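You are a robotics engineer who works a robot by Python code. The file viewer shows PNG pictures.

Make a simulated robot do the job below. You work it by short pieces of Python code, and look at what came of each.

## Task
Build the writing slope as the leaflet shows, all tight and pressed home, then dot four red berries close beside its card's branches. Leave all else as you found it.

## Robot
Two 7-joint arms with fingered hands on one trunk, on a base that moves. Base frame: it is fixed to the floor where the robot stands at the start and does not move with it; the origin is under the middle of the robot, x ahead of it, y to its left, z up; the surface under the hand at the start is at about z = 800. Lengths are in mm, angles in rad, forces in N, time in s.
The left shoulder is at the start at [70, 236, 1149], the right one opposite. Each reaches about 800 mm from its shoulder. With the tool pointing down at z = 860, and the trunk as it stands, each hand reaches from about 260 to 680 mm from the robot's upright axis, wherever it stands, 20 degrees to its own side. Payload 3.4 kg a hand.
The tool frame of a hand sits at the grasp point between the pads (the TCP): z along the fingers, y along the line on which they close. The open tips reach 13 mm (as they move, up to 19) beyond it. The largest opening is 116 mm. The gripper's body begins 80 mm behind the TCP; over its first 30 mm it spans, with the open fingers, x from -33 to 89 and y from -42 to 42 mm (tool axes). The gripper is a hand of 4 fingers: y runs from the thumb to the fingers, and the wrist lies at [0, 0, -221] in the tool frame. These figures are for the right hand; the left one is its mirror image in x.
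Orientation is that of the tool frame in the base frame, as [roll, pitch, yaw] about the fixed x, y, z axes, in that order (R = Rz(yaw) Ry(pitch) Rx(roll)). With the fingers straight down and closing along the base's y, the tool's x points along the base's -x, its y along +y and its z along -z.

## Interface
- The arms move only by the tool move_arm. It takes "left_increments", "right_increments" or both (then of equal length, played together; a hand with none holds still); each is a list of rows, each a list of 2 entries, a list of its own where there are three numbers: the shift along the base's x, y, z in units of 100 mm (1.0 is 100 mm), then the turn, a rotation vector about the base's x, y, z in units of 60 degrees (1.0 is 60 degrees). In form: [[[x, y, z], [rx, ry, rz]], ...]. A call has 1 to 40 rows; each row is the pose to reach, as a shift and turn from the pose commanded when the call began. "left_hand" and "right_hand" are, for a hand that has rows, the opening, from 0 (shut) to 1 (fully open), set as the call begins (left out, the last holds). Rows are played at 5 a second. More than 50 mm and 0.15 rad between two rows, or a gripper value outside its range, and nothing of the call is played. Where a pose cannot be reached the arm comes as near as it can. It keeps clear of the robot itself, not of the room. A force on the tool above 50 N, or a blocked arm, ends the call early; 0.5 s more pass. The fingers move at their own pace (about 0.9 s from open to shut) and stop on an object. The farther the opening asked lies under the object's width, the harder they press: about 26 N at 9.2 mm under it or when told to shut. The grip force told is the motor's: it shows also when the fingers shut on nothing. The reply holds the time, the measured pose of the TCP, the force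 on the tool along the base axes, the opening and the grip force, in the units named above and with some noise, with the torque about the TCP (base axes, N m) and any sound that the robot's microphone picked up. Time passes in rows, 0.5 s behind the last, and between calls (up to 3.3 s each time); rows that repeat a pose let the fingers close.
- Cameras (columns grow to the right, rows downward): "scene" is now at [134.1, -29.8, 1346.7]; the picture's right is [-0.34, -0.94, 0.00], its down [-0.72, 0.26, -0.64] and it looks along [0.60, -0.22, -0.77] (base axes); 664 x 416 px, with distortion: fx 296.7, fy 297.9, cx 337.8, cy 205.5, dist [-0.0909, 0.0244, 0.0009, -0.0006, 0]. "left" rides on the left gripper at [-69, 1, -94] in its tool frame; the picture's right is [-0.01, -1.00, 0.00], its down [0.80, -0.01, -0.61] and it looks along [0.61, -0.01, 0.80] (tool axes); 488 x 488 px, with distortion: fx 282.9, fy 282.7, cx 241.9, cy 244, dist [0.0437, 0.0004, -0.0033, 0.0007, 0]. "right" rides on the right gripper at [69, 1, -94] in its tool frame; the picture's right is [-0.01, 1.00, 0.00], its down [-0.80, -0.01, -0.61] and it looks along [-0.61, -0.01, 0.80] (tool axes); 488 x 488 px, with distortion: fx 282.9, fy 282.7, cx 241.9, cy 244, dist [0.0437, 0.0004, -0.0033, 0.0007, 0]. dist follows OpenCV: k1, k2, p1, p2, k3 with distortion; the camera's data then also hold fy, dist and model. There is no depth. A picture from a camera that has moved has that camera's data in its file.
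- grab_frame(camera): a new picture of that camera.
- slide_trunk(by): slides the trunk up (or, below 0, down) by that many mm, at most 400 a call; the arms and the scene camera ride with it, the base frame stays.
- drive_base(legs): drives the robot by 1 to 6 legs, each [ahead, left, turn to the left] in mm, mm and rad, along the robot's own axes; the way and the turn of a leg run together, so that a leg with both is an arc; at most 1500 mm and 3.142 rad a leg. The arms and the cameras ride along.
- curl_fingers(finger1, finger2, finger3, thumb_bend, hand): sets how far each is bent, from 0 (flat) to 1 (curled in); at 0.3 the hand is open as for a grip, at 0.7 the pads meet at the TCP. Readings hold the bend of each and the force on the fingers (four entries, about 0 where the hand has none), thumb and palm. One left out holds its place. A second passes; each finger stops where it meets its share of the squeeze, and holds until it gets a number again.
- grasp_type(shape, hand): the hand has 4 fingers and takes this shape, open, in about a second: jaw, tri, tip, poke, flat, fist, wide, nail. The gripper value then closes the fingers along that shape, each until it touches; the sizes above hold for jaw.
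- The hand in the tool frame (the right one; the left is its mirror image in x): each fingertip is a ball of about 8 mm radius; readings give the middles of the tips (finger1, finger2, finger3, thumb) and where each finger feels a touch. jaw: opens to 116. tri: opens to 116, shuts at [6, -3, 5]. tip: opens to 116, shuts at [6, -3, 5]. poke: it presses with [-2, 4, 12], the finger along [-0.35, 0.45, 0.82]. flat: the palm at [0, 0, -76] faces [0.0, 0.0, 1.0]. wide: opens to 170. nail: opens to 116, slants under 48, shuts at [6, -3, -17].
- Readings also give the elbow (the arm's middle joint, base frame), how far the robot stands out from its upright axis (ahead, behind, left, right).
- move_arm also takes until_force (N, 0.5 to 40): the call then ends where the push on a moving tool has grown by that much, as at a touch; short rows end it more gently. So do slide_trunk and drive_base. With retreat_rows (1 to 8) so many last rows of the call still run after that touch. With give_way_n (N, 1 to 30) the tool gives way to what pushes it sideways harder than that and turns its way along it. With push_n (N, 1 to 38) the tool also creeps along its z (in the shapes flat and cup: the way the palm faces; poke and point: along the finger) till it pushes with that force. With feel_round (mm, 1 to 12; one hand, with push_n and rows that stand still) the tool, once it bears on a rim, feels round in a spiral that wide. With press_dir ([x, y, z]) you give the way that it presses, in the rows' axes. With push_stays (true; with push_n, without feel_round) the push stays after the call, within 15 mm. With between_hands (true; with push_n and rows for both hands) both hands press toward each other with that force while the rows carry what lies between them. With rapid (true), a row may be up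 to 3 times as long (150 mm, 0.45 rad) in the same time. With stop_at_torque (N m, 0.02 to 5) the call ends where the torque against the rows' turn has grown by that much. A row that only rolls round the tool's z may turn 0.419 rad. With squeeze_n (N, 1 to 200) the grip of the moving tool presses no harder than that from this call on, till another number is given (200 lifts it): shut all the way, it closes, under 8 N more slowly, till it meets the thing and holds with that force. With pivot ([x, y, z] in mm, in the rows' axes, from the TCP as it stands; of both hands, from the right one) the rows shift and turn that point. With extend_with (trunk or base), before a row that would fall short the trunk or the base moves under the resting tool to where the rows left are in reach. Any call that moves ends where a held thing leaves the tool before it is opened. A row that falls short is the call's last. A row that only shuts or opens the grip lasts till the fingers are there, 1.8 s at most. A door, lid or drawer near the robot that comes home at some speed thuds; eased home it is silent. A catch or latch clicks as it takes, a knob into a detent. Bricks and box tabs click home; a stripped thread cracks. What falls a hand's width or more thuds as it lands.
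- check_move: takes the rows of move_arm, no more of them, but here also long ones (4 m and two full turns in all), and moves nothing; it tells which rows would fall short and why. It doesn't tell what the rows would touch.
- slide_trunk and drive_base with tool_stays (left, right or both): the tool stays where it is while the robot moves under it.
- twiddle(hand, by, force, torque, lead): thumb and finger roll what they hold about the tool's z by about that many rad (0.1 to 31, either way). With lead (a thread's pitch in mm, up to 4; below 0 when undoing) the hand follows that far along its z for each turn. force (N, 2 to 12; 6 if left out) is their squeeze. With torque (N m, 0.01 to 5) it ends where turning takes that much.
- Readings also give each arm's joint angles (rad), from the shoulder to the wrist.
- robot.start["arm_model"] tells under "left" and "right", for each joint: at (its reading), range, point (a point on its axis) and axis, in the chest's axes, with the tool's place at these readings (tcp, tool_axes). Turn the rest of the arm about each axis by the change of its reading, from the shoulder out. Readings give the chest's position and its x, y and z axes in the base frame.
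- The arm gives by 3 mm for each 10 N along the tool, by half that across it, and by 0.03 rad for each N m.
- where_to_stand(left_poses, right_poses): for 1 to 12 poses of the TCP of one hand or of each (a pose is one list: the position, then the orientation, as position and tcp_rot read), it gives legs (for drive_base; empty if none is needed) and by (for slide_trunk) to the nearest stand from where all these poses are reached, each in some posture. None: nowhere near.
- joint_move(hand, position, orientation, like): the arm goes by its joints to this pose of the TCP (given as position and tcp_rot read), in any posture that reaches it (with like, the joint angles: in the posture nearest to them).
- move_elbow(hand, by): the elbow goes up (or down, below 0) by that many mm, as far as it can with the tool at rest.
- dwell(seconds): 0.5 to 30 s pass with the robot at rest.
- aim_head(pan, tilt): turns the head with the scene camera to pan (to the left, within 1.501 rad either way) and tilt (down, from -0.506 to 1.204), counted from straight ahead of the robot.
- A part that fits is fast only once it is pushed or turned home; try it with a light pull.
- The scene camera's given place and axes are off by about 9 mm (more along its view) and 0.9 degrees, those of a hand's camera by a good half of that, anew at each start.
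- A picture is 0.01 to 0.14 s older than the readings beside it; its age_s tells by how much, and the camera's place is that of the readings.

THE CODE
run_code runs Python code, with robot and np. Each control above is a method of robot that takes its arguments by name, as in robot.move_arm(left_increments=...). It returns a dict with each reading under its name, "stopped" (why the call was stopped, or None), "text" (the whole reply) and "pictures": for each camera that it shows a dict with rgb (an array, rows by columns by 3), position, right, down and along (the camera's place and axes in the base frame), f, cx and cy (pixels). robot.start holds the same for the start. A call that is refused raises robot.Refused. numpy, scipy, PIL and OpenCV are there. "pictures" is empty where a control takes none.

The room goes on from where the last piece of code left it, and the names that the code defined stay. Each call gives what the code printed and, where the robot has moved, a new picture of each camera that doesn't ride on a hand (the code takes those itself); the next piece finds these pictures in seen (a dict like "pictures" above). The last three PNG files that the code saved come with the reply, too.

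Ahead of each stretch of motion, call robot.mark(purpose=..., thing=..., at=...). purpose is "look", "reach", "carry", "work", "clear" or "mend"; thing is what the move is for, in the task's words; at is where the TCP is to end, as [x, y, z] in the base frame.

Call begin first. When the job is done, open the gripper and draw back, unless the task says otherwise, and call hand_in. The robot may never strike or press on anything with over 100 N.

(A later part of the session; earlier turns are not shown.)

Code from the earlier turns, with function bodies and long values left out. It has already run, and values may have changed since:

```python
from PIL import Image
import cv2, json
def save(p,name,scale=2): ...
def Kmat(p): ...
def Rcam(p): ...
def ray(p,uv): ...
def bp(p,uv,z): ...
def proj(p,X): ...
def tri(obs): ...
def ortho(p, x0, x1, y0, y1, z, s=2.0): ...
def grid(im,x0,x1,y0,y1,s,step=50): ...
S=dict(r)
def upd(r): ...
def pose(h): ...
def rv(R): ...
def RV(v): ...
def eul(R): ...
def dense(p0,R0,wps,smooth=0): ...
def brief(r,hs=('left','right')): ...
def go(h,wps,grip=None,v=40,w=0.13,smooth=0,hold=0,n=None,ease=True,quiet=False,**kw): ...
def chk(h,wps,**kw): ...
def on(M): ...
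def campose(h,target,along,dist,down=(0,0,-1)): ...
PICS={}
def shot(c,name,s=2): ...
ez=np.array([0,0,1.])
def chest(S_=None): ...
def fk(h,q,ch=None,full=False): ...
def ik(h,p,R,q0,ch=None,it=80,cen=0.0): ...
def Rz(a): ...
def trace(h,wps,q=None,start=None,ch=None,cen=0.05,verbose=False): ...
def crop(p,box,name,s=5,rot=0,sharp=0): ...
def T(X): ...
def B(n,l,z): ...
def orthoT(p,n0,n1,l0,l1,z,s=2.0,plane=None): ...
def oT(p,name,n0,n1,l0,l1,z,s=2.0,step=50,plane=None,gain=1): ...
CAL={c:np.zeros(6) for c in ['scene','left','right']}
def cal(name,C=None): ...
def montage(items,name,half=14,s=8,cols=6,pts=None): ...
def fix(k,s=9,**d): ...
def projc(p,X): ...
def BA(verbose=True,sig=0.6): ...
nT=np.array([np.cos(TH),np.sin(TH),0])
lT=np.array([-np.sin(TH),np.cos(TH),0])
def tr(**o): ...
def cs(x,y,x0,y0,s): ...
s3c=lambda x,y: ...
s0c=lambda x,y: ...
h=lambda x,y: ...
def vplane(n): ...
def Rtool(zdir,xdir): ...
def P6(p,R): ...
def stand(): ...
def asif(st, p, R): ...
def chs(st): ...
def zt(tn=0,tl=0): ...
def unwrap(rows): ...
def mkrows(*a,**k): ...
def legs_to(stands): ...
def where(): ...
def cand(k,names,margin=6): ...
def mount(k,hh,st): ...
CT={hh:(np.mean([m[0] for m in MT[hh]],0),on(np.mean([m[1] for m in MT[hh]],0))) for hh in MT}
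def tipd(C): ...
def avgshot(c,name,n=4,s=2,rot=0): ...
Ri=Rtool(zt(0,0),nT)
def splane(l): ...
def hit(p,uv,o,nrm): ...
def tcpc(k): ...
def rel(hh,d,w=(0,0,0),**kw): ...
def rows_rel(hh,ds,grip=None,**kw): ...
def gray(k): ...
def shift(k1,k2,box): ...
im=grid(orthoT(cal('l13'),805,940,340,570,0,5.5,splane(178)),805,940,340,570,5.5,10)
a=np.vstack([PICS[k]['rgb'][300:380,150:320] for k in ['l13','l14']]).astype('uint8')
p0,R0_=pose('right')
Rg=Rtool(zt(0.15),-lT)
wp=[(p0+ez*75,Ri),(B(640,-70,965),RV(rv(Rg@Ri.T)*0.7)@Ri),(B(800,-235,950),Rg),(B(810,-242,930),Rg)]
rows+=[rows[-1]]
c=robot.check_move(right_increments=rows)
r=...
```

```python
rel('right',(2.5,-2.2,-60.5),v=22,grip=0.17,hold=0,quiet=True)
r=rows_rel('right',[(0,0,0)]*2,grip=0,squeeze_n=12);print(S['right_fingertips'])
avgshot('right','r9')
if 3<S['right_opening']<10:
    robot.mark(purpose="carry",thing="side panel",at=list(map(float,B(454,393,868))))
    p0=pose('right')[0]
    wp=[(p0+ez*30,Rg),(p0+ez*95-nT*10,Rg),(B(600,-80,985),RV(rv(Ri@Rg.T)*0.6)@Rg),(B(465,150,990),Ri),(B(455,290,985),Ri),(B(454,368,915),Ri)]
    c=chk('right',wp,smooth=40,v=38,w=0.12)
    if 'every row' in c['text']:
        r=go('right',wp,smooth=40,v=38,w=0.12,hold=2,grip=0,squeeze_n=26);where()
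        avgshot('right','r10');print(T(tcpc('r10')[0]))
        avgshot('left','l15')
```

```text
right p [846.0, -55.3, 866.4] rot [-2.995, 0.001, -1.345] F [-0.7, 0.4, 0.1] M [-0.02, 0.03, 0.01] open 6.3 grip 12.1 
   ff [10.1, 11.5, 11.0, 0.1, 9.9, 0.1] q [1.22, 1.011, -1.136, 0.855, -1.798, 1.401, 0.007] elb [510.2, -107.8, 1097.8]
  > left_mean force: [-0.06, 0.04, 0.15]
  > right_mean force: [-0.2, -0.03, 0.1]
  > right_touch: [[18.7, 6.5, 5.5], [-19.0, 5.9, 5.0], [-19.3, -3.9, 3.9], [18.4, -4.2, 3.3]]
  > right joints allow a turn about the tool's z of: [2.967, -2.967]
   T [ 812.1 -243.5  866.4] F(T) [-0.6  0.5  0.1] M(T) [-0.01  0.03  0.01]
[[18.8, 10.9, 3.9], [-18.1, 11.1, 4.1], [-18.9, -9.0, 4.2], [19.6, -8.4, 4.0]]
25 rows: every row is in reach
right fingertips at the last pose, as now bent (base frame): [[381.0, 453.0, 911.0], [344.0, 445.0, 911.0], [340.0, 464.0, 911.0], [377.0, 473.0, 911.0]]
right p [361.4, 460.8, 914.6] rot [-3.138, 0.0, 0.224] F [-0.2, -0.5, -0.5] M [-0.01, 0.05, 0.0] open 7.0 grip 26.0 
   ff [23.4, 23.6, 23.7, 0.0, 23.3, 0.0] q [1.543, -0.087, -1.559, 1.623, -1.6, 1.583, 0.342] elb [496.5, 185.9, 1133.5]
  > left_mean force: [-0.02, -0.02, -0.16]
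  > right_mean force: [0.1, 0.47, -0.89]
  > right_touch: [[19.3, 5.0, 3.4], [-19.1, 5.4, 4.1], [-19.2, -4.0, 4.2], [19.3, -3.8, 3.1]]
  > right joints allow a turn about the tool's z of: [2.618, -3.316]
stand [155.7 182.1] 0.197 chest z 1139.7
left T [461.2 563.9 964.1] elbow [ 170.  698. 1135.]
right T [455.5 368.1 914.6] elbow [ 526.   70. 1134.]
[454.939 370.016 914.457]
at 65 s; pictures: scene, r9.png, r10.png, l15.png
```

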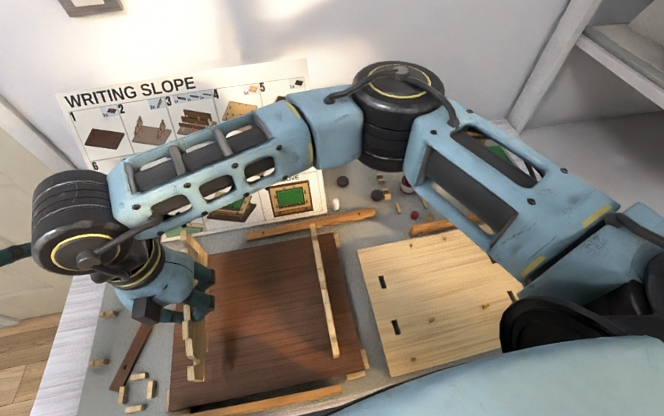

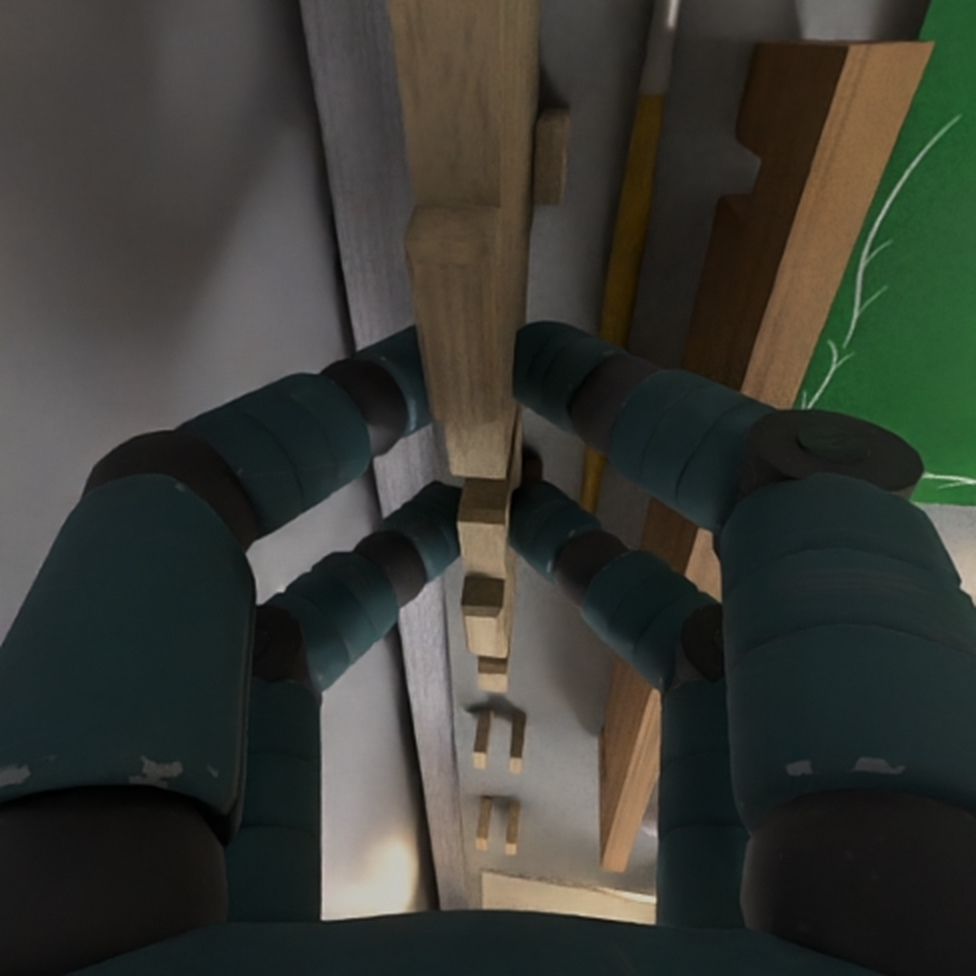

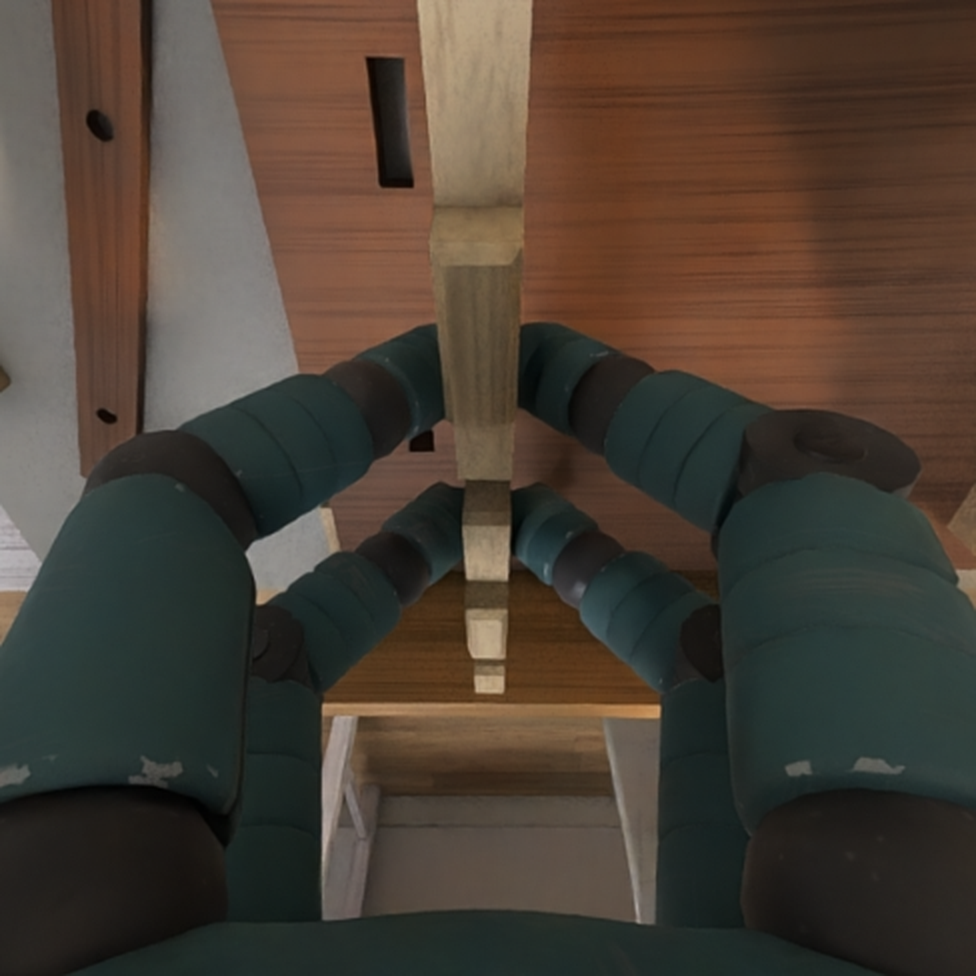

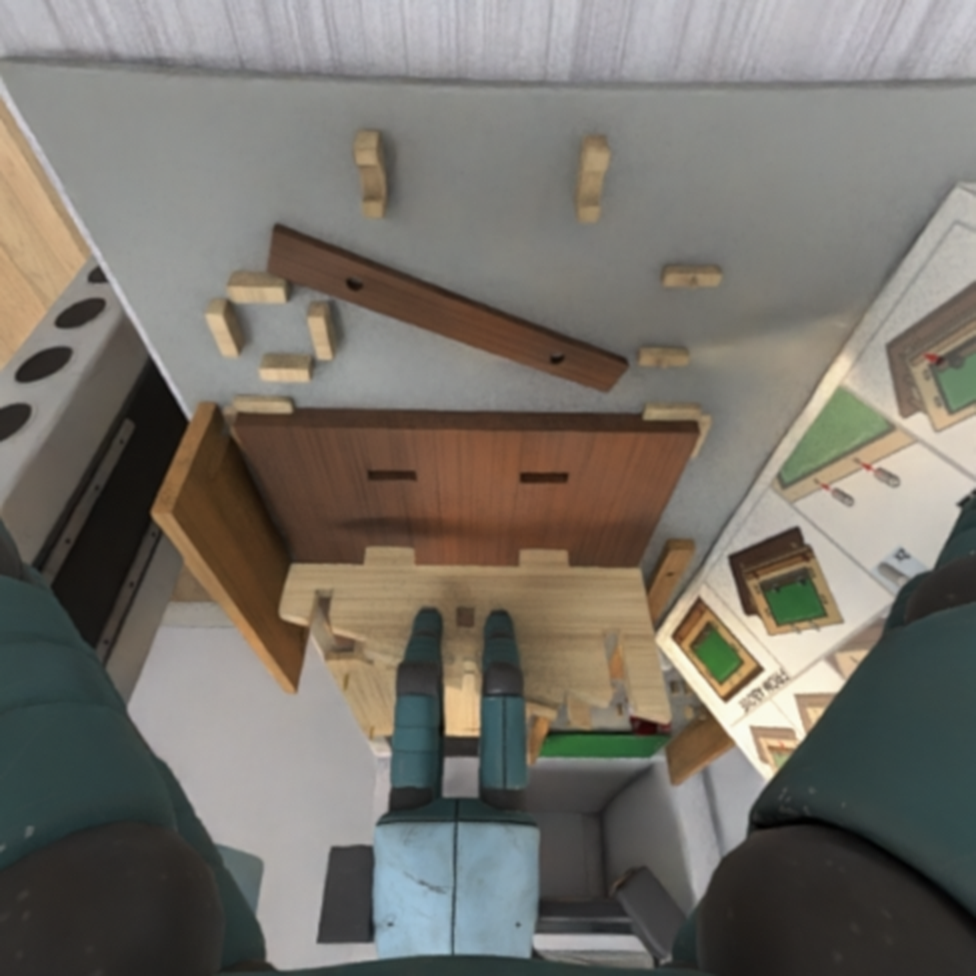

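```python
from scipy.ndimage import map_coordinates,gaussian_filter1d
def edge(k,uv,d=(1,0),half=3.0,wid=2):
    a=PICS[k]['rgb'].astype(float);d=np.array(d,float);d/=np.linalg.norm(d);q=np.array([-d[1],d[0]])
    t=np.arange(-half-2,half+2.01,0.1);w=np.arange(-wid,wid+.01,1.0)
    Pp=np.array(uv)[None,None]+t[:,None,None]*d+w[None,:,None]*q
    pr=np.stack([map_coordinates(a[...,c],[Pp[...,1],Pp[...,0]],order=3,mode='nearest',prefilter=True).mean(1) for c in range(3)],1)
    g=np.linalg.norm(gaussian_filter1d(pr,6,axis=0,order=1),axis=1);g[np.abs(t)>half]=0
    return np.array(uv)+d*t[g.argmax()]
p=cal('r10');zb=914.5-39.3-5
o=B(453.5,369,zb+57);nr=ez*np.cos(.262)-nT*np.sin(.262)
for a,b in [((417,12),(532,12)),((426,100),(528,100)),((433,195),(523,195)),((455,440),(514,440)),((457,472),(512,472)),((464,550),(510,550)),((465,574),(509,574)),((475,685),(504,685))]:
    A=T(hit(p,edge('r10',h(*a)),o,nr));Bb=T(hit(p,edge('r10',h(*b)),o,nr));print(A.round(1),((A[1]+Bb[1])/2).round(2),(A[1]-Bb[1]).round(1))
for a,b in [((367,70),(405,70)),((373,120),(409,120)),((379,175),(413,175)),((410,446),(434,446))]:
    A=T(bp(p,edge('r10',h(*a)),823.9));Bb=T(bp(p,edge('r10',h(*b)),823.9));print('slot',A.round(1),((A[1]+Bb[1])/2).round(2),(A[1]-Bb[1]).round(1))
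print([T(bp(p,edge('r10',h(*a),(0,1)),823.9)).round(1) for a in [(385,57),(396,187),(422,452)]])
q=cal('l15')
for nm,pts,pl_ in [('tabs',[(365,556),(415,556),(519,558),(569,558)],(lT*374,lT)),('slots',[(368,475),(416,476),(520,478),(568,478)],(ez*823.9,ez))]:
    print(nm,[T(hit(q,edge('l15',h(*a),wid=1),*pl_)).round(1) for a in pts])
print('bottom',[T(hit(q,edge('l15',h(*a),(0,1)),lT*374,lT)).round(1) for a in [(310,563),(350,564),(470,565),(590,567),(630,568),(390,547),(544,549)]])
```

```text
[520.5 374.7 945.2] 370.13 9.2
[514.7 374.7 943.6] 370.09 9.2
[506.8 374.7 941.5] 370.06 9.2
[471.2 374.6 931.9] 370.0 9.3
[463.5 374.5 929.9] 369.96 9.1
[439.3 374.5 923.4] 369.84 9.3
[429.7 374.5 920.8] 369.86 9.2
[359.9 374.4 902.1] 369.69 9.4
slot [512.9 399.4 823.9] 394.66 9.4
slot [502.6 399.4 823.9] 395.02 8.7
slot [490.  399.7 823.9] 394.85 9.7
slot [399.2 399.7 823.9] 395.0 9.4
[array([515.4, 394.6, 823.9]), array([486.8, 395.1, 823.9]), array([396.5, 395.1, 823.9])]
tabs [array([395.6, 374. , 867.6]), array([424.2, 374. , 867.2]), array([484.5, 374. , 867.6]), array([512.6, 374. , 867.2])]
slots [array([394.6, 393.9, 823.9]), array([423.4, 393.7, 823.9]), array([485. , 393.2, 823.9]), array([513.5, 393.8, 823.9])]
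bottom [array([365.6, 374. , 873.1]), array([388. , 374. , 872.9]), array([456.1, 374. , 873. ]), array([524.5, 374. , 872.9]), array([547.2, 374. , 873.3]), array([409.4, 374. , 861.2]), array([499. , 374. , 861.6])]
at 65 s; pictures: none, as the robot has not moved
```

```python
robot.mark(purpose="work",thing="side panel",at=list(map(float,B(455,393,865))))
ds=[(0,6,-3),(0,15,-10),(0,22,-18),(0,25,-25),(0,25.5,-30)]+[(0,25.5,-z) for z in (33,35,37,39,41,44,47,49,51,53,55,57)]
r=rows_rel('right',ds,until_force=10)
avgshot('left','l16')
```

```text
STOPPED: stopped in row 11 (right hand): the force on the tool changed by as much as was asked; the commanded pose now lies on the row's line, as far along as the tool got
right p [355.7, 484.4, 880.4] rot [-3.14, 0.0, 0.224] F [0.3, 0.1, 0.3] M [-0.02, -0.01, 0.03] open 7.0 grip 25.7 
   ff [23.8, 24.5, 24.8, 0.0, 23.5, 0.0] q [1.492, -0.182, -1.623, 1.487, -1.646, 1.524, 0.304] elb [479.3, 206.5, 1119.8]
  > right_touch: [[18.9, 5.4, 3.3], [-18.8, 4.7, 4.4], [-18.9, -3.6, 4.3], [18.8, -3.6, 3.0]]
  > right joints allow a turn about the tool's z of: [2.618, -3.142]
  > stopped in row 11 (right hand): the force on the tool changed by as much as was asked; the commanded pose now lies on the row's line, as far along as the tool got
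   T [455.2 392.4 880.4] F(T) [0.3 0.  0.3] M(T) [-0.02 -0.01  0.03]
at 69 s; pictures: scene, l16.png
```

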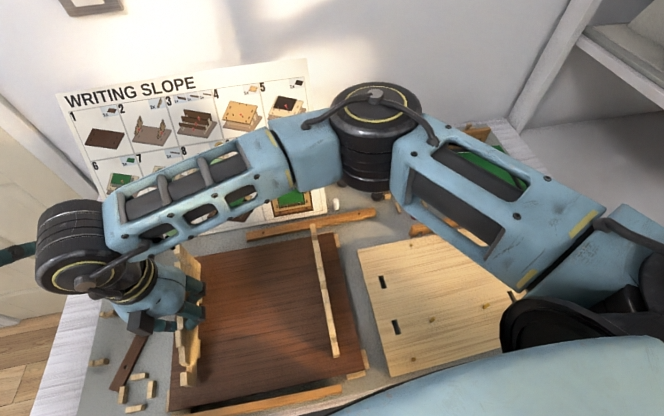

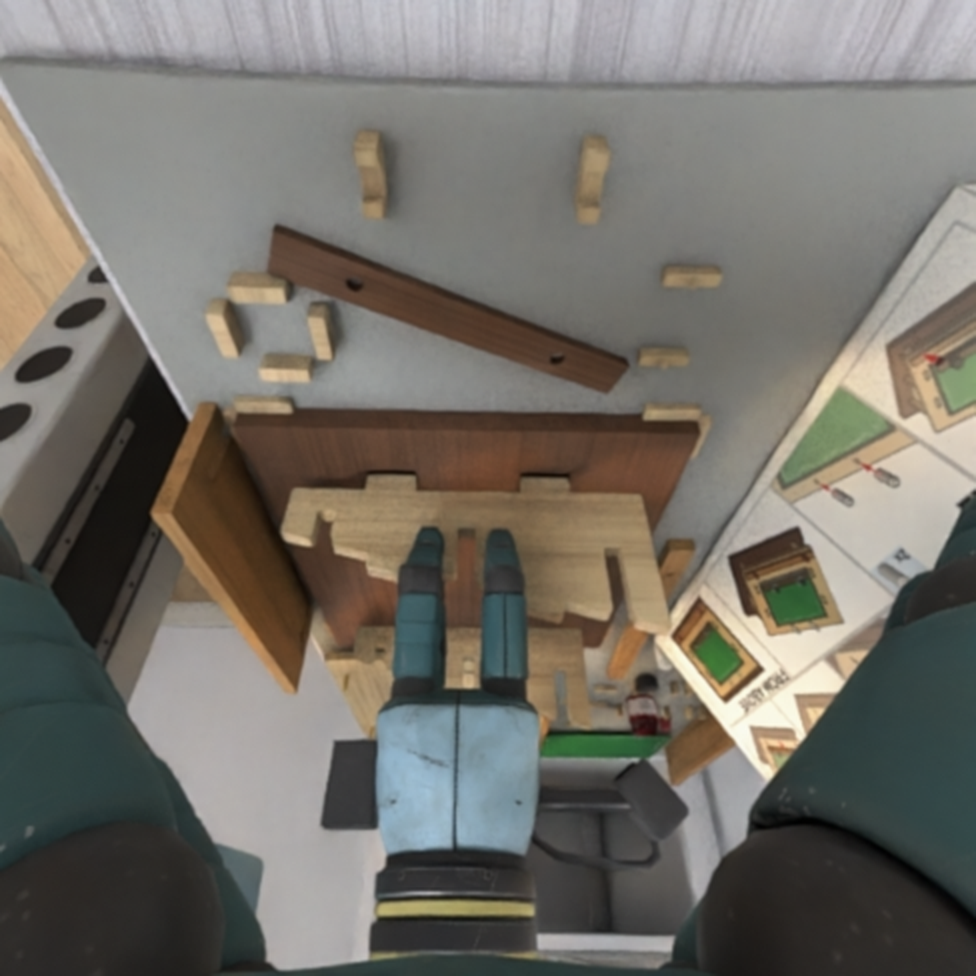

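```python
r=rows_rel('right',[(0,0,0)]*6,push_n=25,feel_round=3);print(r['time'])
avgshot('left','l17');avgshot('right','r11')
```

```text
STOPPED: stopped in row 6 (right hand): it sank and bears again, or is held from two sides; the commanded pose is now the measured one
right p [355.3, 486.5, 865.4] rot [-3.127, 0.015, 0.214] F [-1.5, -1.7, 3.9] M [-0.03, -0.05, 0.0] open 8.0 grip 26.1 
   ff [27.0, 26.3, 26.1, 0.1, 25.7, 0.0] q [1.468, -0.171, -1.644, 1.482, -1.66, 1.487, 0.3] elb [482.4, 201.1, 1111.2]
  > left_mean force: [0.06, -0.1, 0.02]
  > right_mean force: [0.37, -0.3, 7.27]
  > right_touch: [[19.6, 5.2, 2.1], [-18.2, 4.8, 4.4], [-19.7, -4.6, 4.4], [18.6, -3.9, 3.2]]
  > right joints allow a turn about the tool's z of: [2.793, -3.142]
  > the right tool went since the first touch: [0.6, 1.8, -13.2]
  > stopped in row 6 (right hand): it sank and bears again, or is held from two sides; the commanded pose is now the measured one
   T [455.3 394.5 865.4] F(T) [-1.8 -1.3  3.9] M(T) [-0.04 -0.04  0.  ]
78.0
at 78 s; pictures: scene, l17.png, r11.png
```

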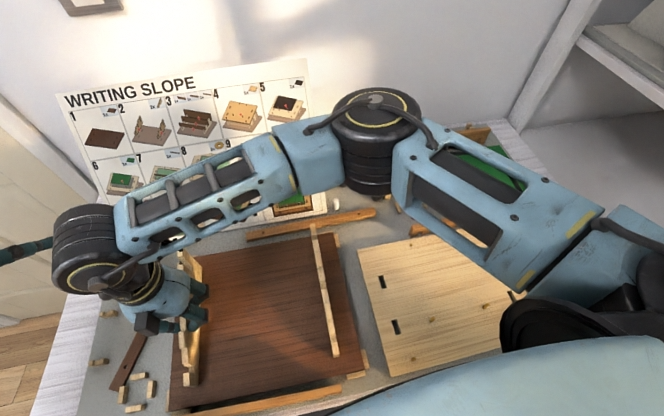

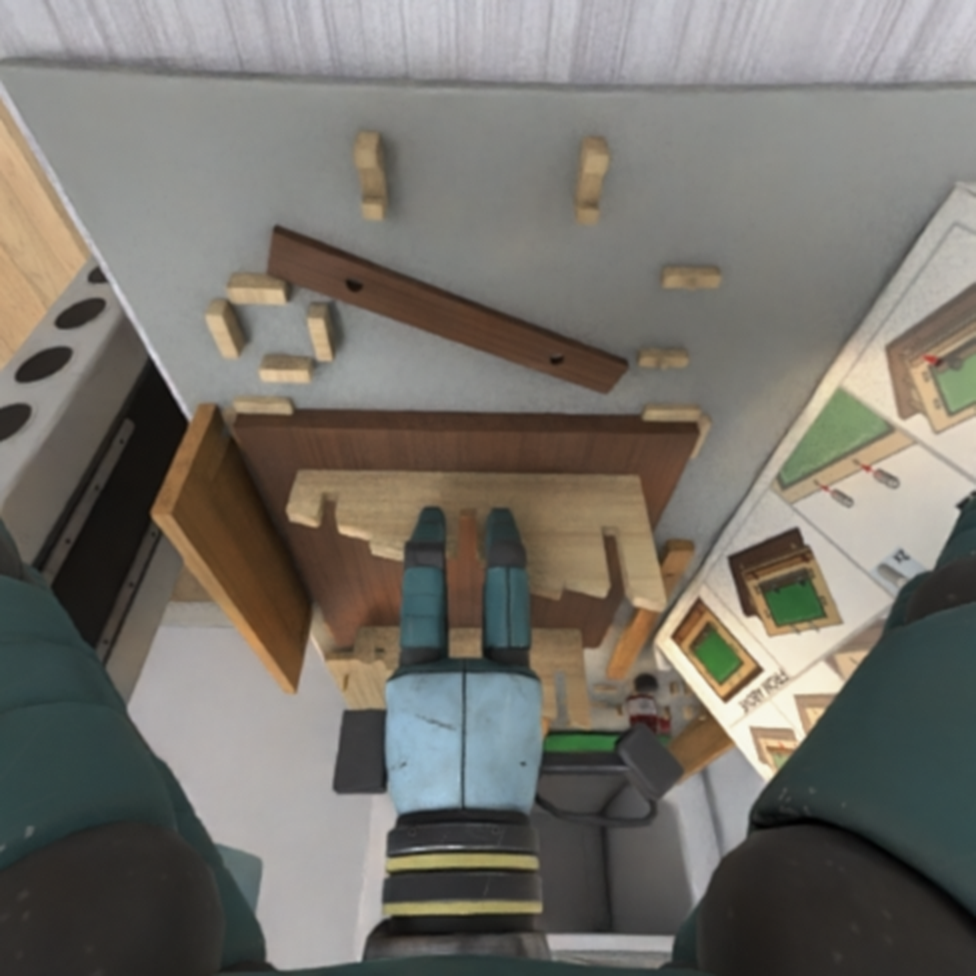

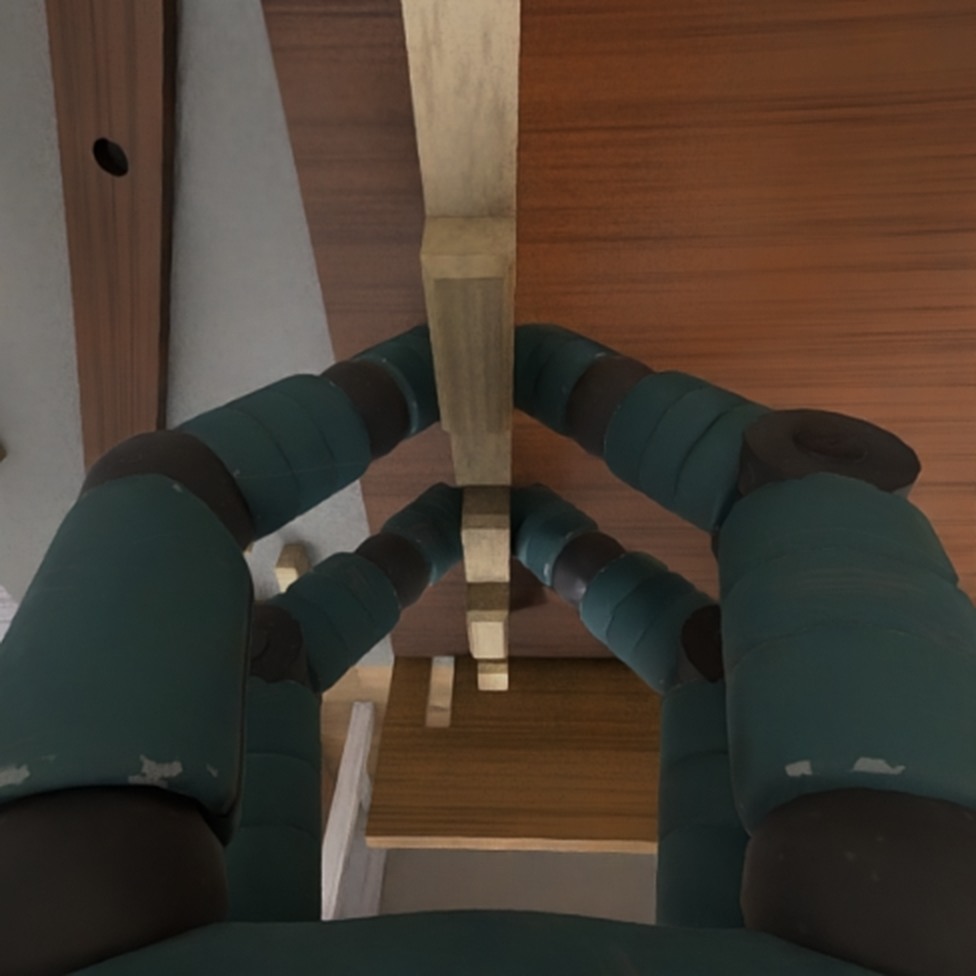

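```python
def strip(ks,n0,n1,l0,l1,z,s,name,step=10,plane=None,axis=0,gain=1):
    ims=[]
    for k in ks:
        im=orthoT(cal(k),n0,n1,l0,l1,z,s,plane)
        im=(im*(gain*130/max(20,im[im.sum(2)>0].mean() if im.any() else 1))).clip(0,255).astype('uint8')
        im=grid(im,n0,n1,l0,l1,s,step);cv2.putText(im,k,(60,45),0,0.7,(255,255,0),2);ims.append(im)
    Image.fromarray(np.concatenate(ims,axis)).save(name)
strip(['l4','r1','l1','R0','s5'],525,575,-295,0,838,4.6,'o1.png')
strip(['r1','r3','r8','r9','R0','s6'],745,790,-320,-25,857,4.6,'o2.png')
strip(['s6','r10','r11','r4','l5'],285,340,160,455,878,4.6,'o3.png')
```

```text
at 78 s; pictures: o1.png, o2.png, o3.png
```

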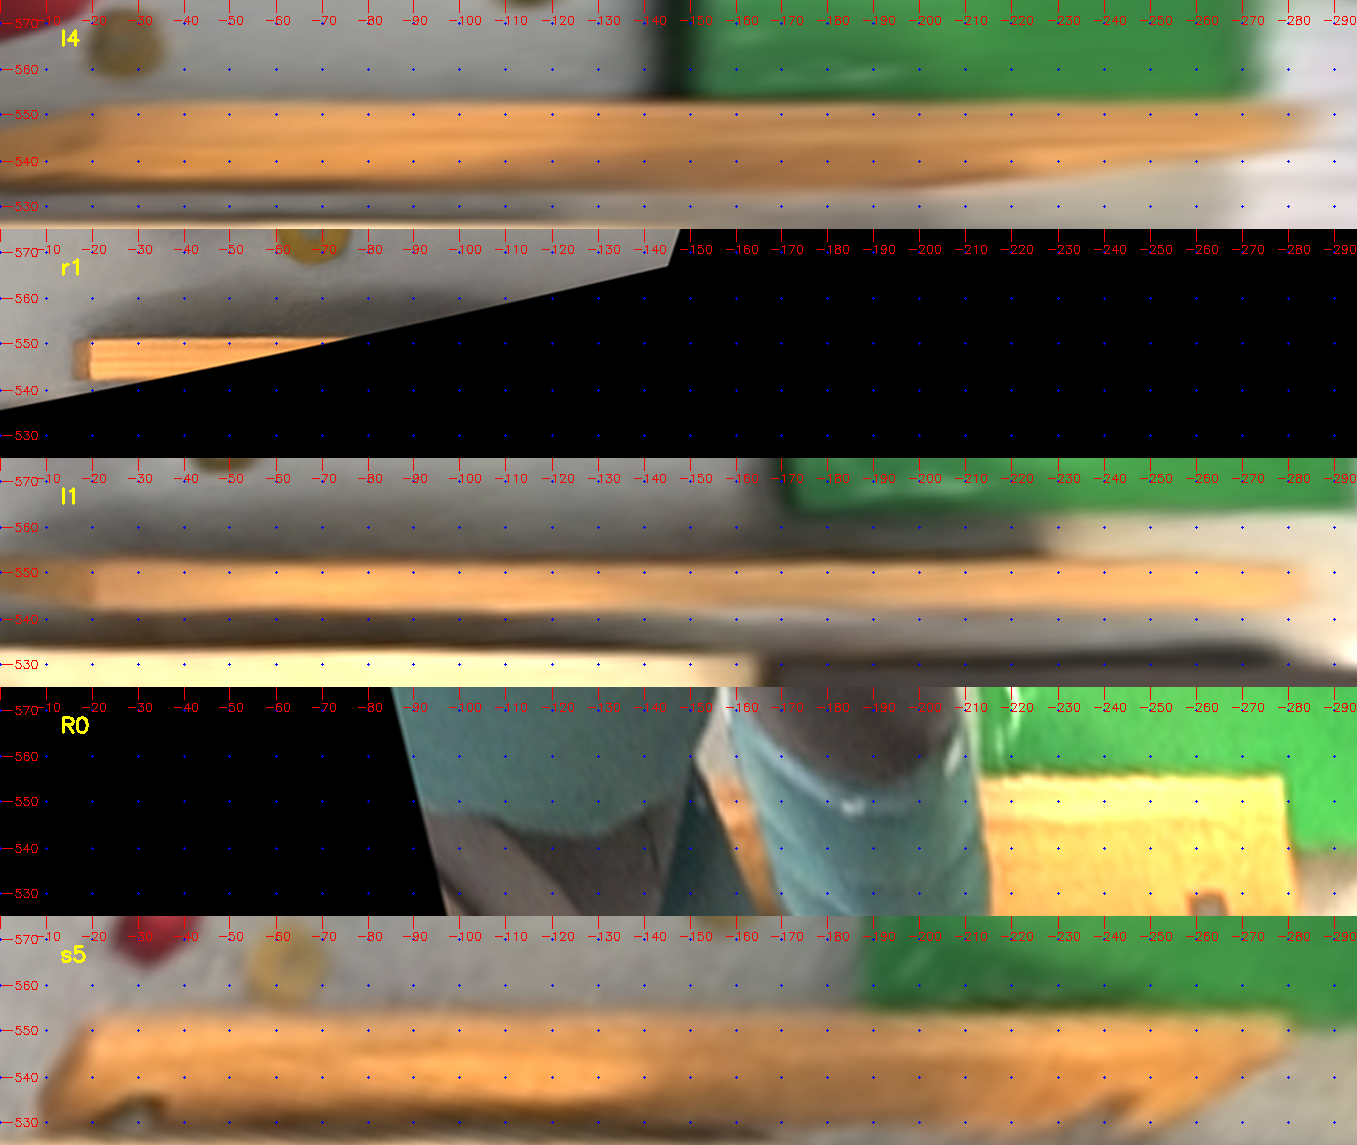

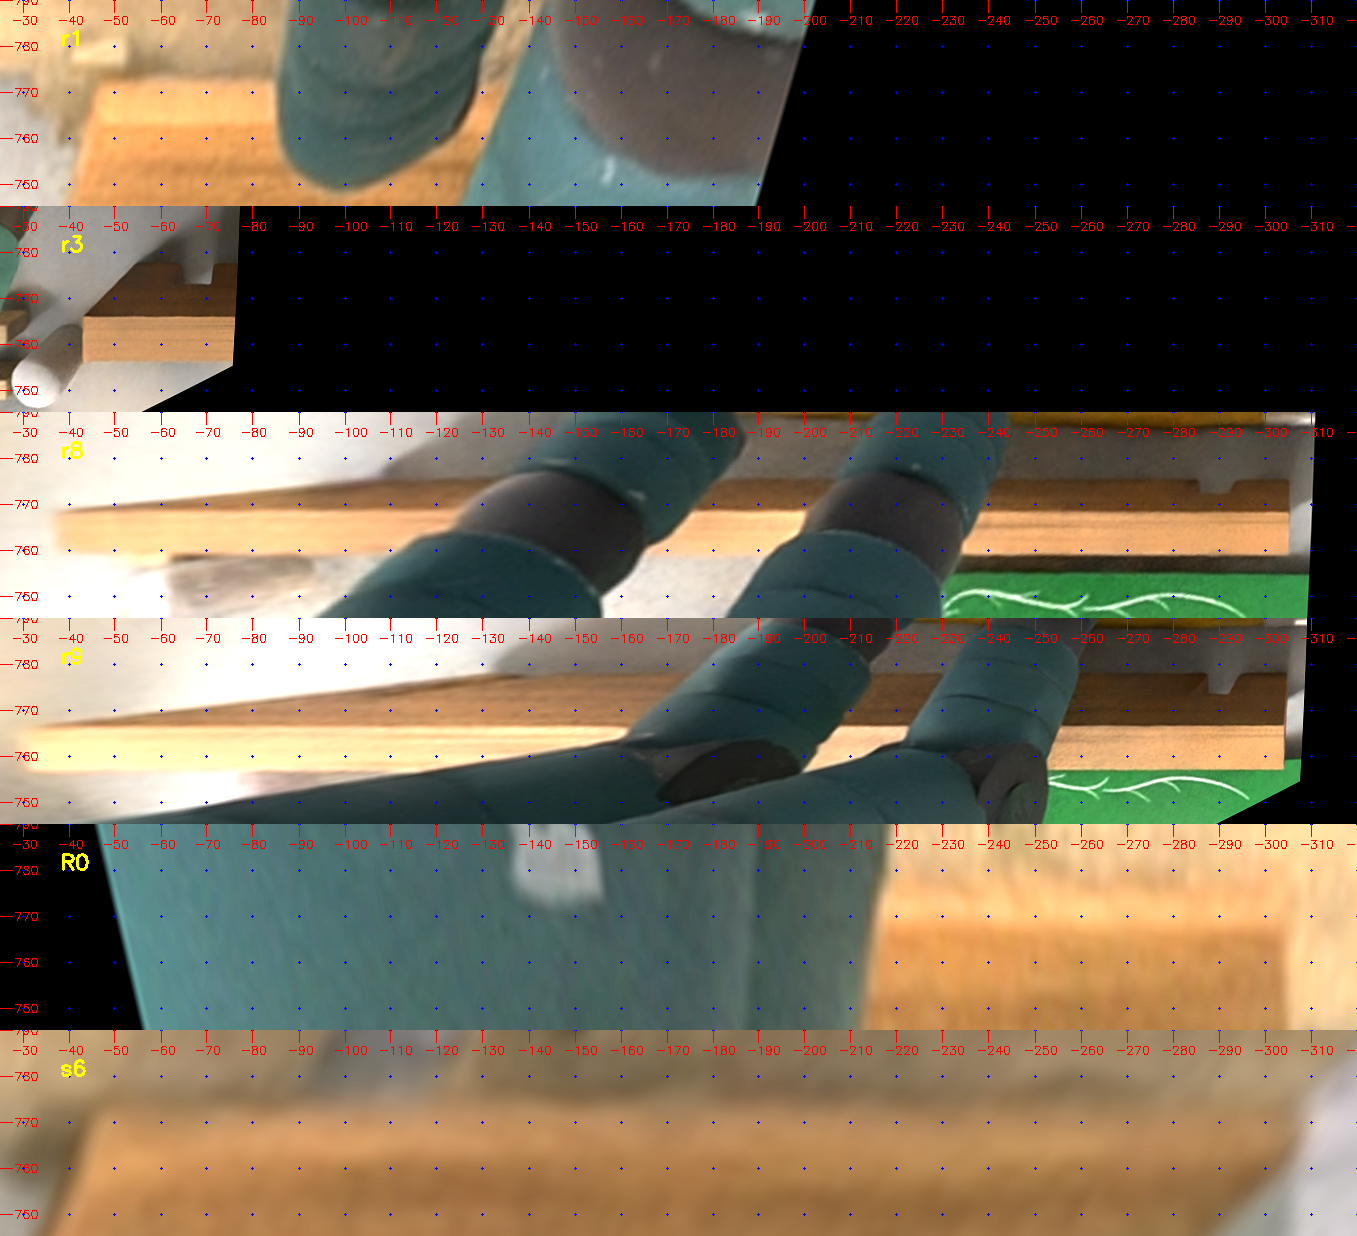

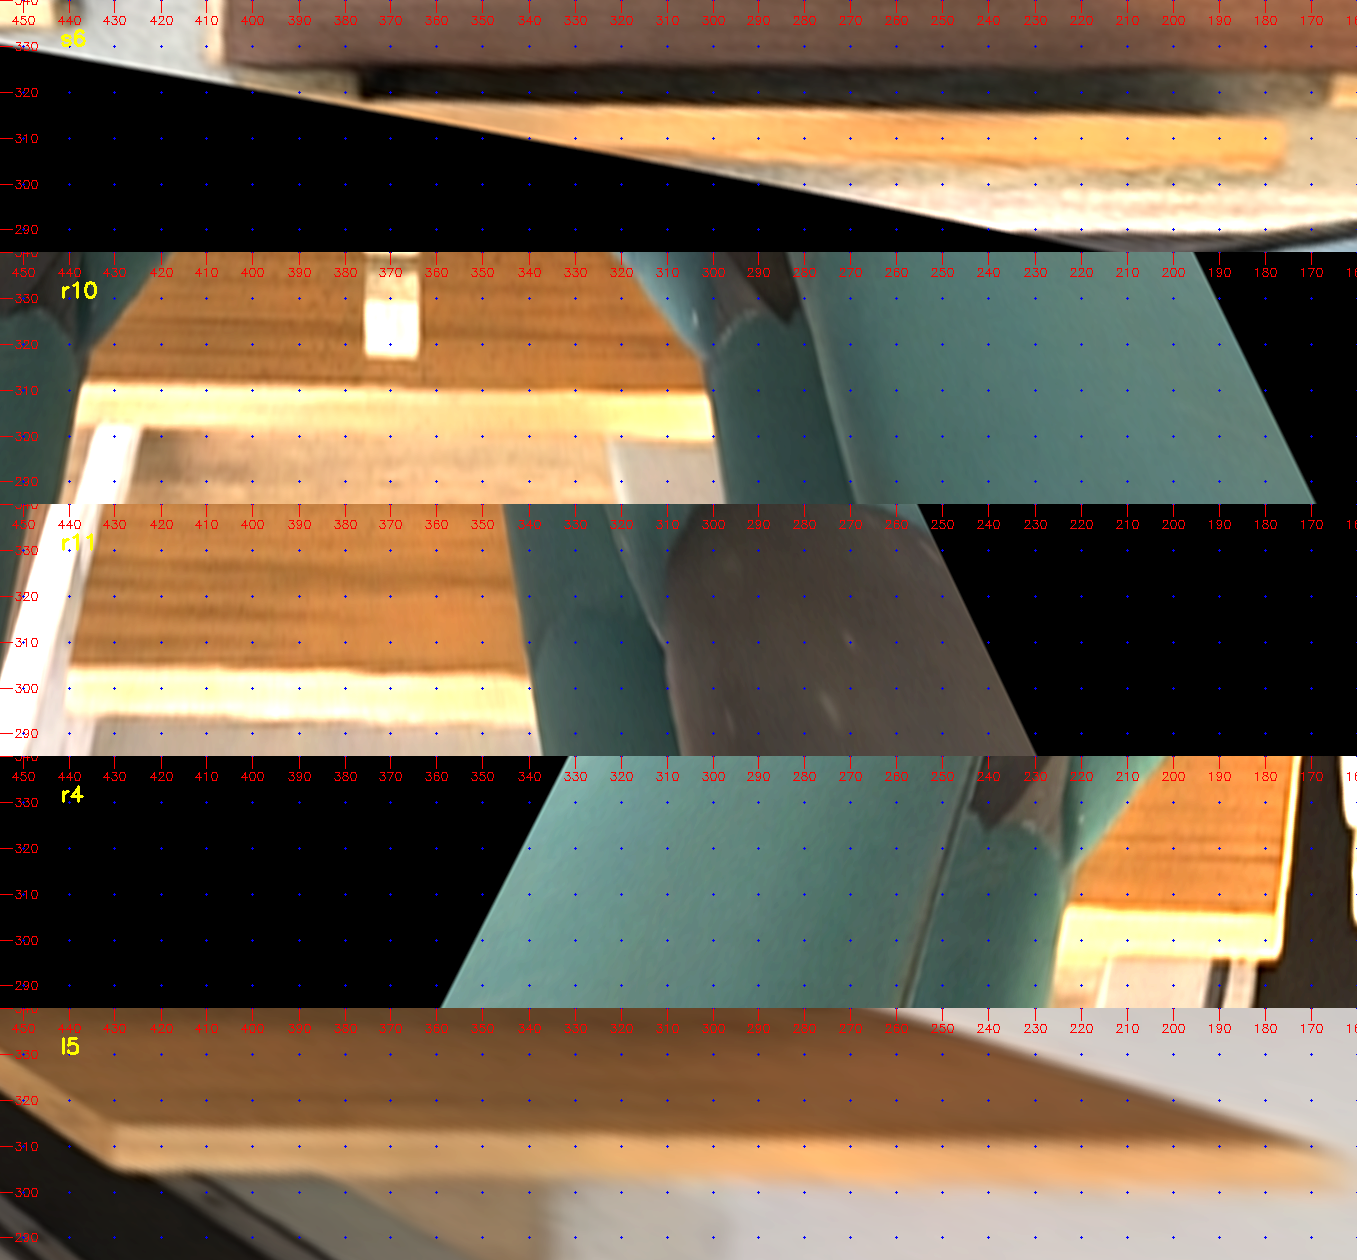

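```python
def toolcam(hh):
    p=dict(PICS['R0']);c=CAL[hh];p['position']=CT[hh][0]+CT[hh][1]@c[:3];p['right'],p['down'],p['along']=(CT[hh][1]@RV(c[3:])).T;return p
tc=toolcam('right')
for nm,pts,x in [('shut: knuckle face centre,outer',[(825,440),(913,468),(825,408)],28.5),('shut: mid joint',[(600,410),(545,360)],19),('open32',[(920,455),(685,405),(618,360)],28.5)]:
    print(nm,[hit(tc,h(*u),np.array([x,0,0]),np.array([1.,0,0])).round(1) for u in pts])
ims=[]
for k in ['r4','r2','R0']:
    p=dict(tc);p['rgb']=PICS[k]['rgb']*1.6
    ims.append(grid(orthoT(p,-90,20,-90,90,0,4,(np.array([19.,0,0]),ez,np.array([0,1.,0]),ez)),-90,20,-90,90,4,10))
Image.fromarray(np.vstack(ims)).save('o1.png')
```

```text
shut: knuckle face centre,outer [array([ 28.5,  38.2, -37.6]), array([ 28.5,  44.4, -43.2]), array([ 28.5,  41.5, -30.5])]
shut: mid joint [array([ 19. ,  18.2, -13.6]), array([19. , 11.1,  4.9])]
open32 [array([ 28.5,  46.5, -40.9]), array([ 28.5,  25.1, -29.2]), array([ 28.5,  19.2, -16. ])]
at 78 s; pictures: o1.png
```

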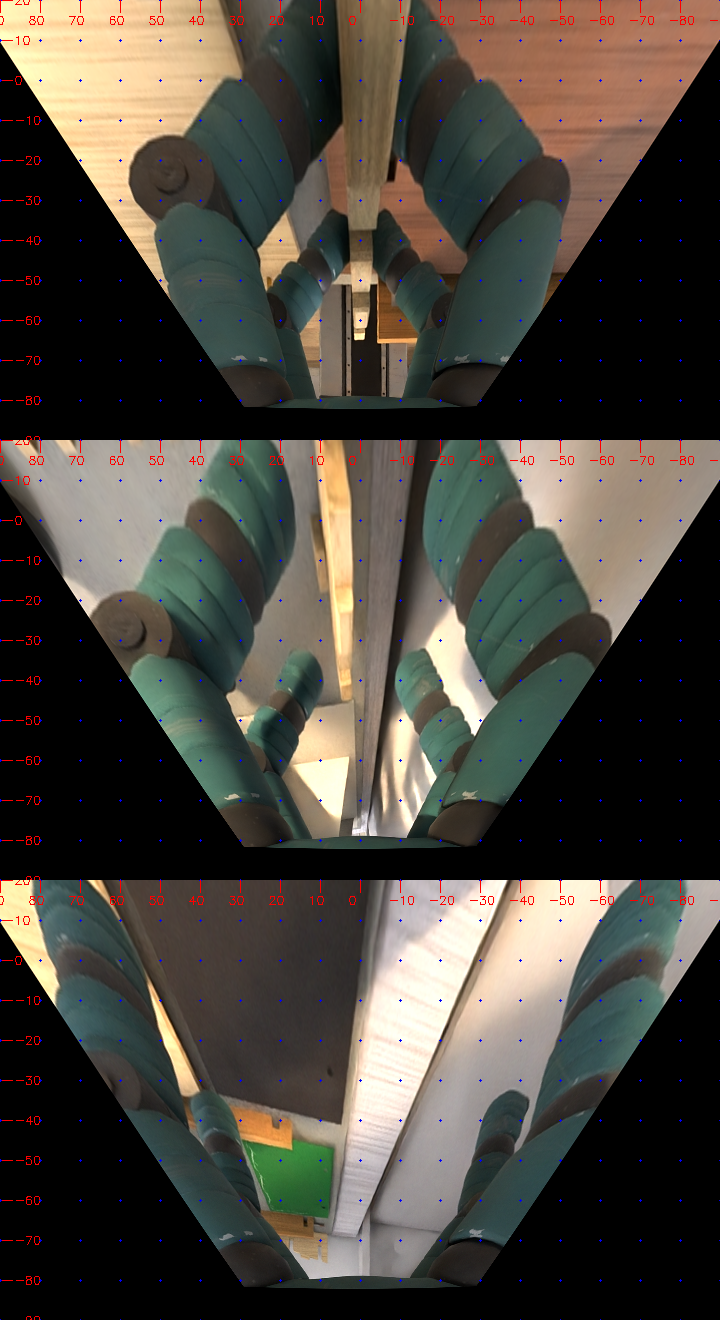

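```python
Rr=Rtool(zt(0,0),-lT)
robot.mark(purpose="reach",thing="low rail",at=list(map(float,B(547.3,-149.5,838.5))))
p0,R0_=pose('right')
wp=[(p0+ez*85,Ri),(B(480,150,960),RV(rv(Rr@Ri.T)*0.5)@Ri),(B(547,-135,920),Rr),(B(547.3,-149.5,872),Rr)]
rows=[[[0,0,0],[0,0,0]]]+mkrows(p0,R0_,wp,smooth=40,w=0.13);rows+=[rows[-1]]
c=robot.check_move(right_increments=rows);print(c['text'])
if 'every row' in c['text']:
    r=upd(robot.move_arm(right_increments=rows,right_hand=0.17));brief(r,('right',));where()
    avgshot('right','r12');print(T(tcpc('r12')[0]))
    avgshot('scene','s8');avgshot('left','l18')
    strip(['r12'],520,575,-230,0,840,6,'o1.png')
```

```text
every row is in reach
right fingertips at the last pose, as now bent (base frame): [[563.0, -44.0, 869.0], [553.0, -7.0, 868.0], [571.0, -3.0, 868.0], [579.0, -40.0, 869.0]]
right p [568.0, -21.5, 871.4] rot [-3.141, 0.0, -1.345] F [0.3, 0.6, 0.4] M [-0.01, -0.01, 0.0] open 21.6 grip 0.1 
   ff [0.1, 0.0, 0.0, 0.0, 0.0, 0.0] q [1.339, 1.805, -1.522, 2.257, -1.642, 1.396, 0.66] elb [356.1, -233.5, 1146.3]
  > right joints allow a turn about the tool's z of: [2.269, -3.665]
stand [155.7 182.1] 0.197 chest z 1137.1
left T [461.7 564.8 964.1] elbow [ 171.  703. 1133.]
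right T [ 548.7 -148.2  871.4] elbow [ 295. -307. 1146.]
[ 549.004 -148.428  871.254]
at 84 s; pictures: scene, s8.png, l18.png, o1.png
```

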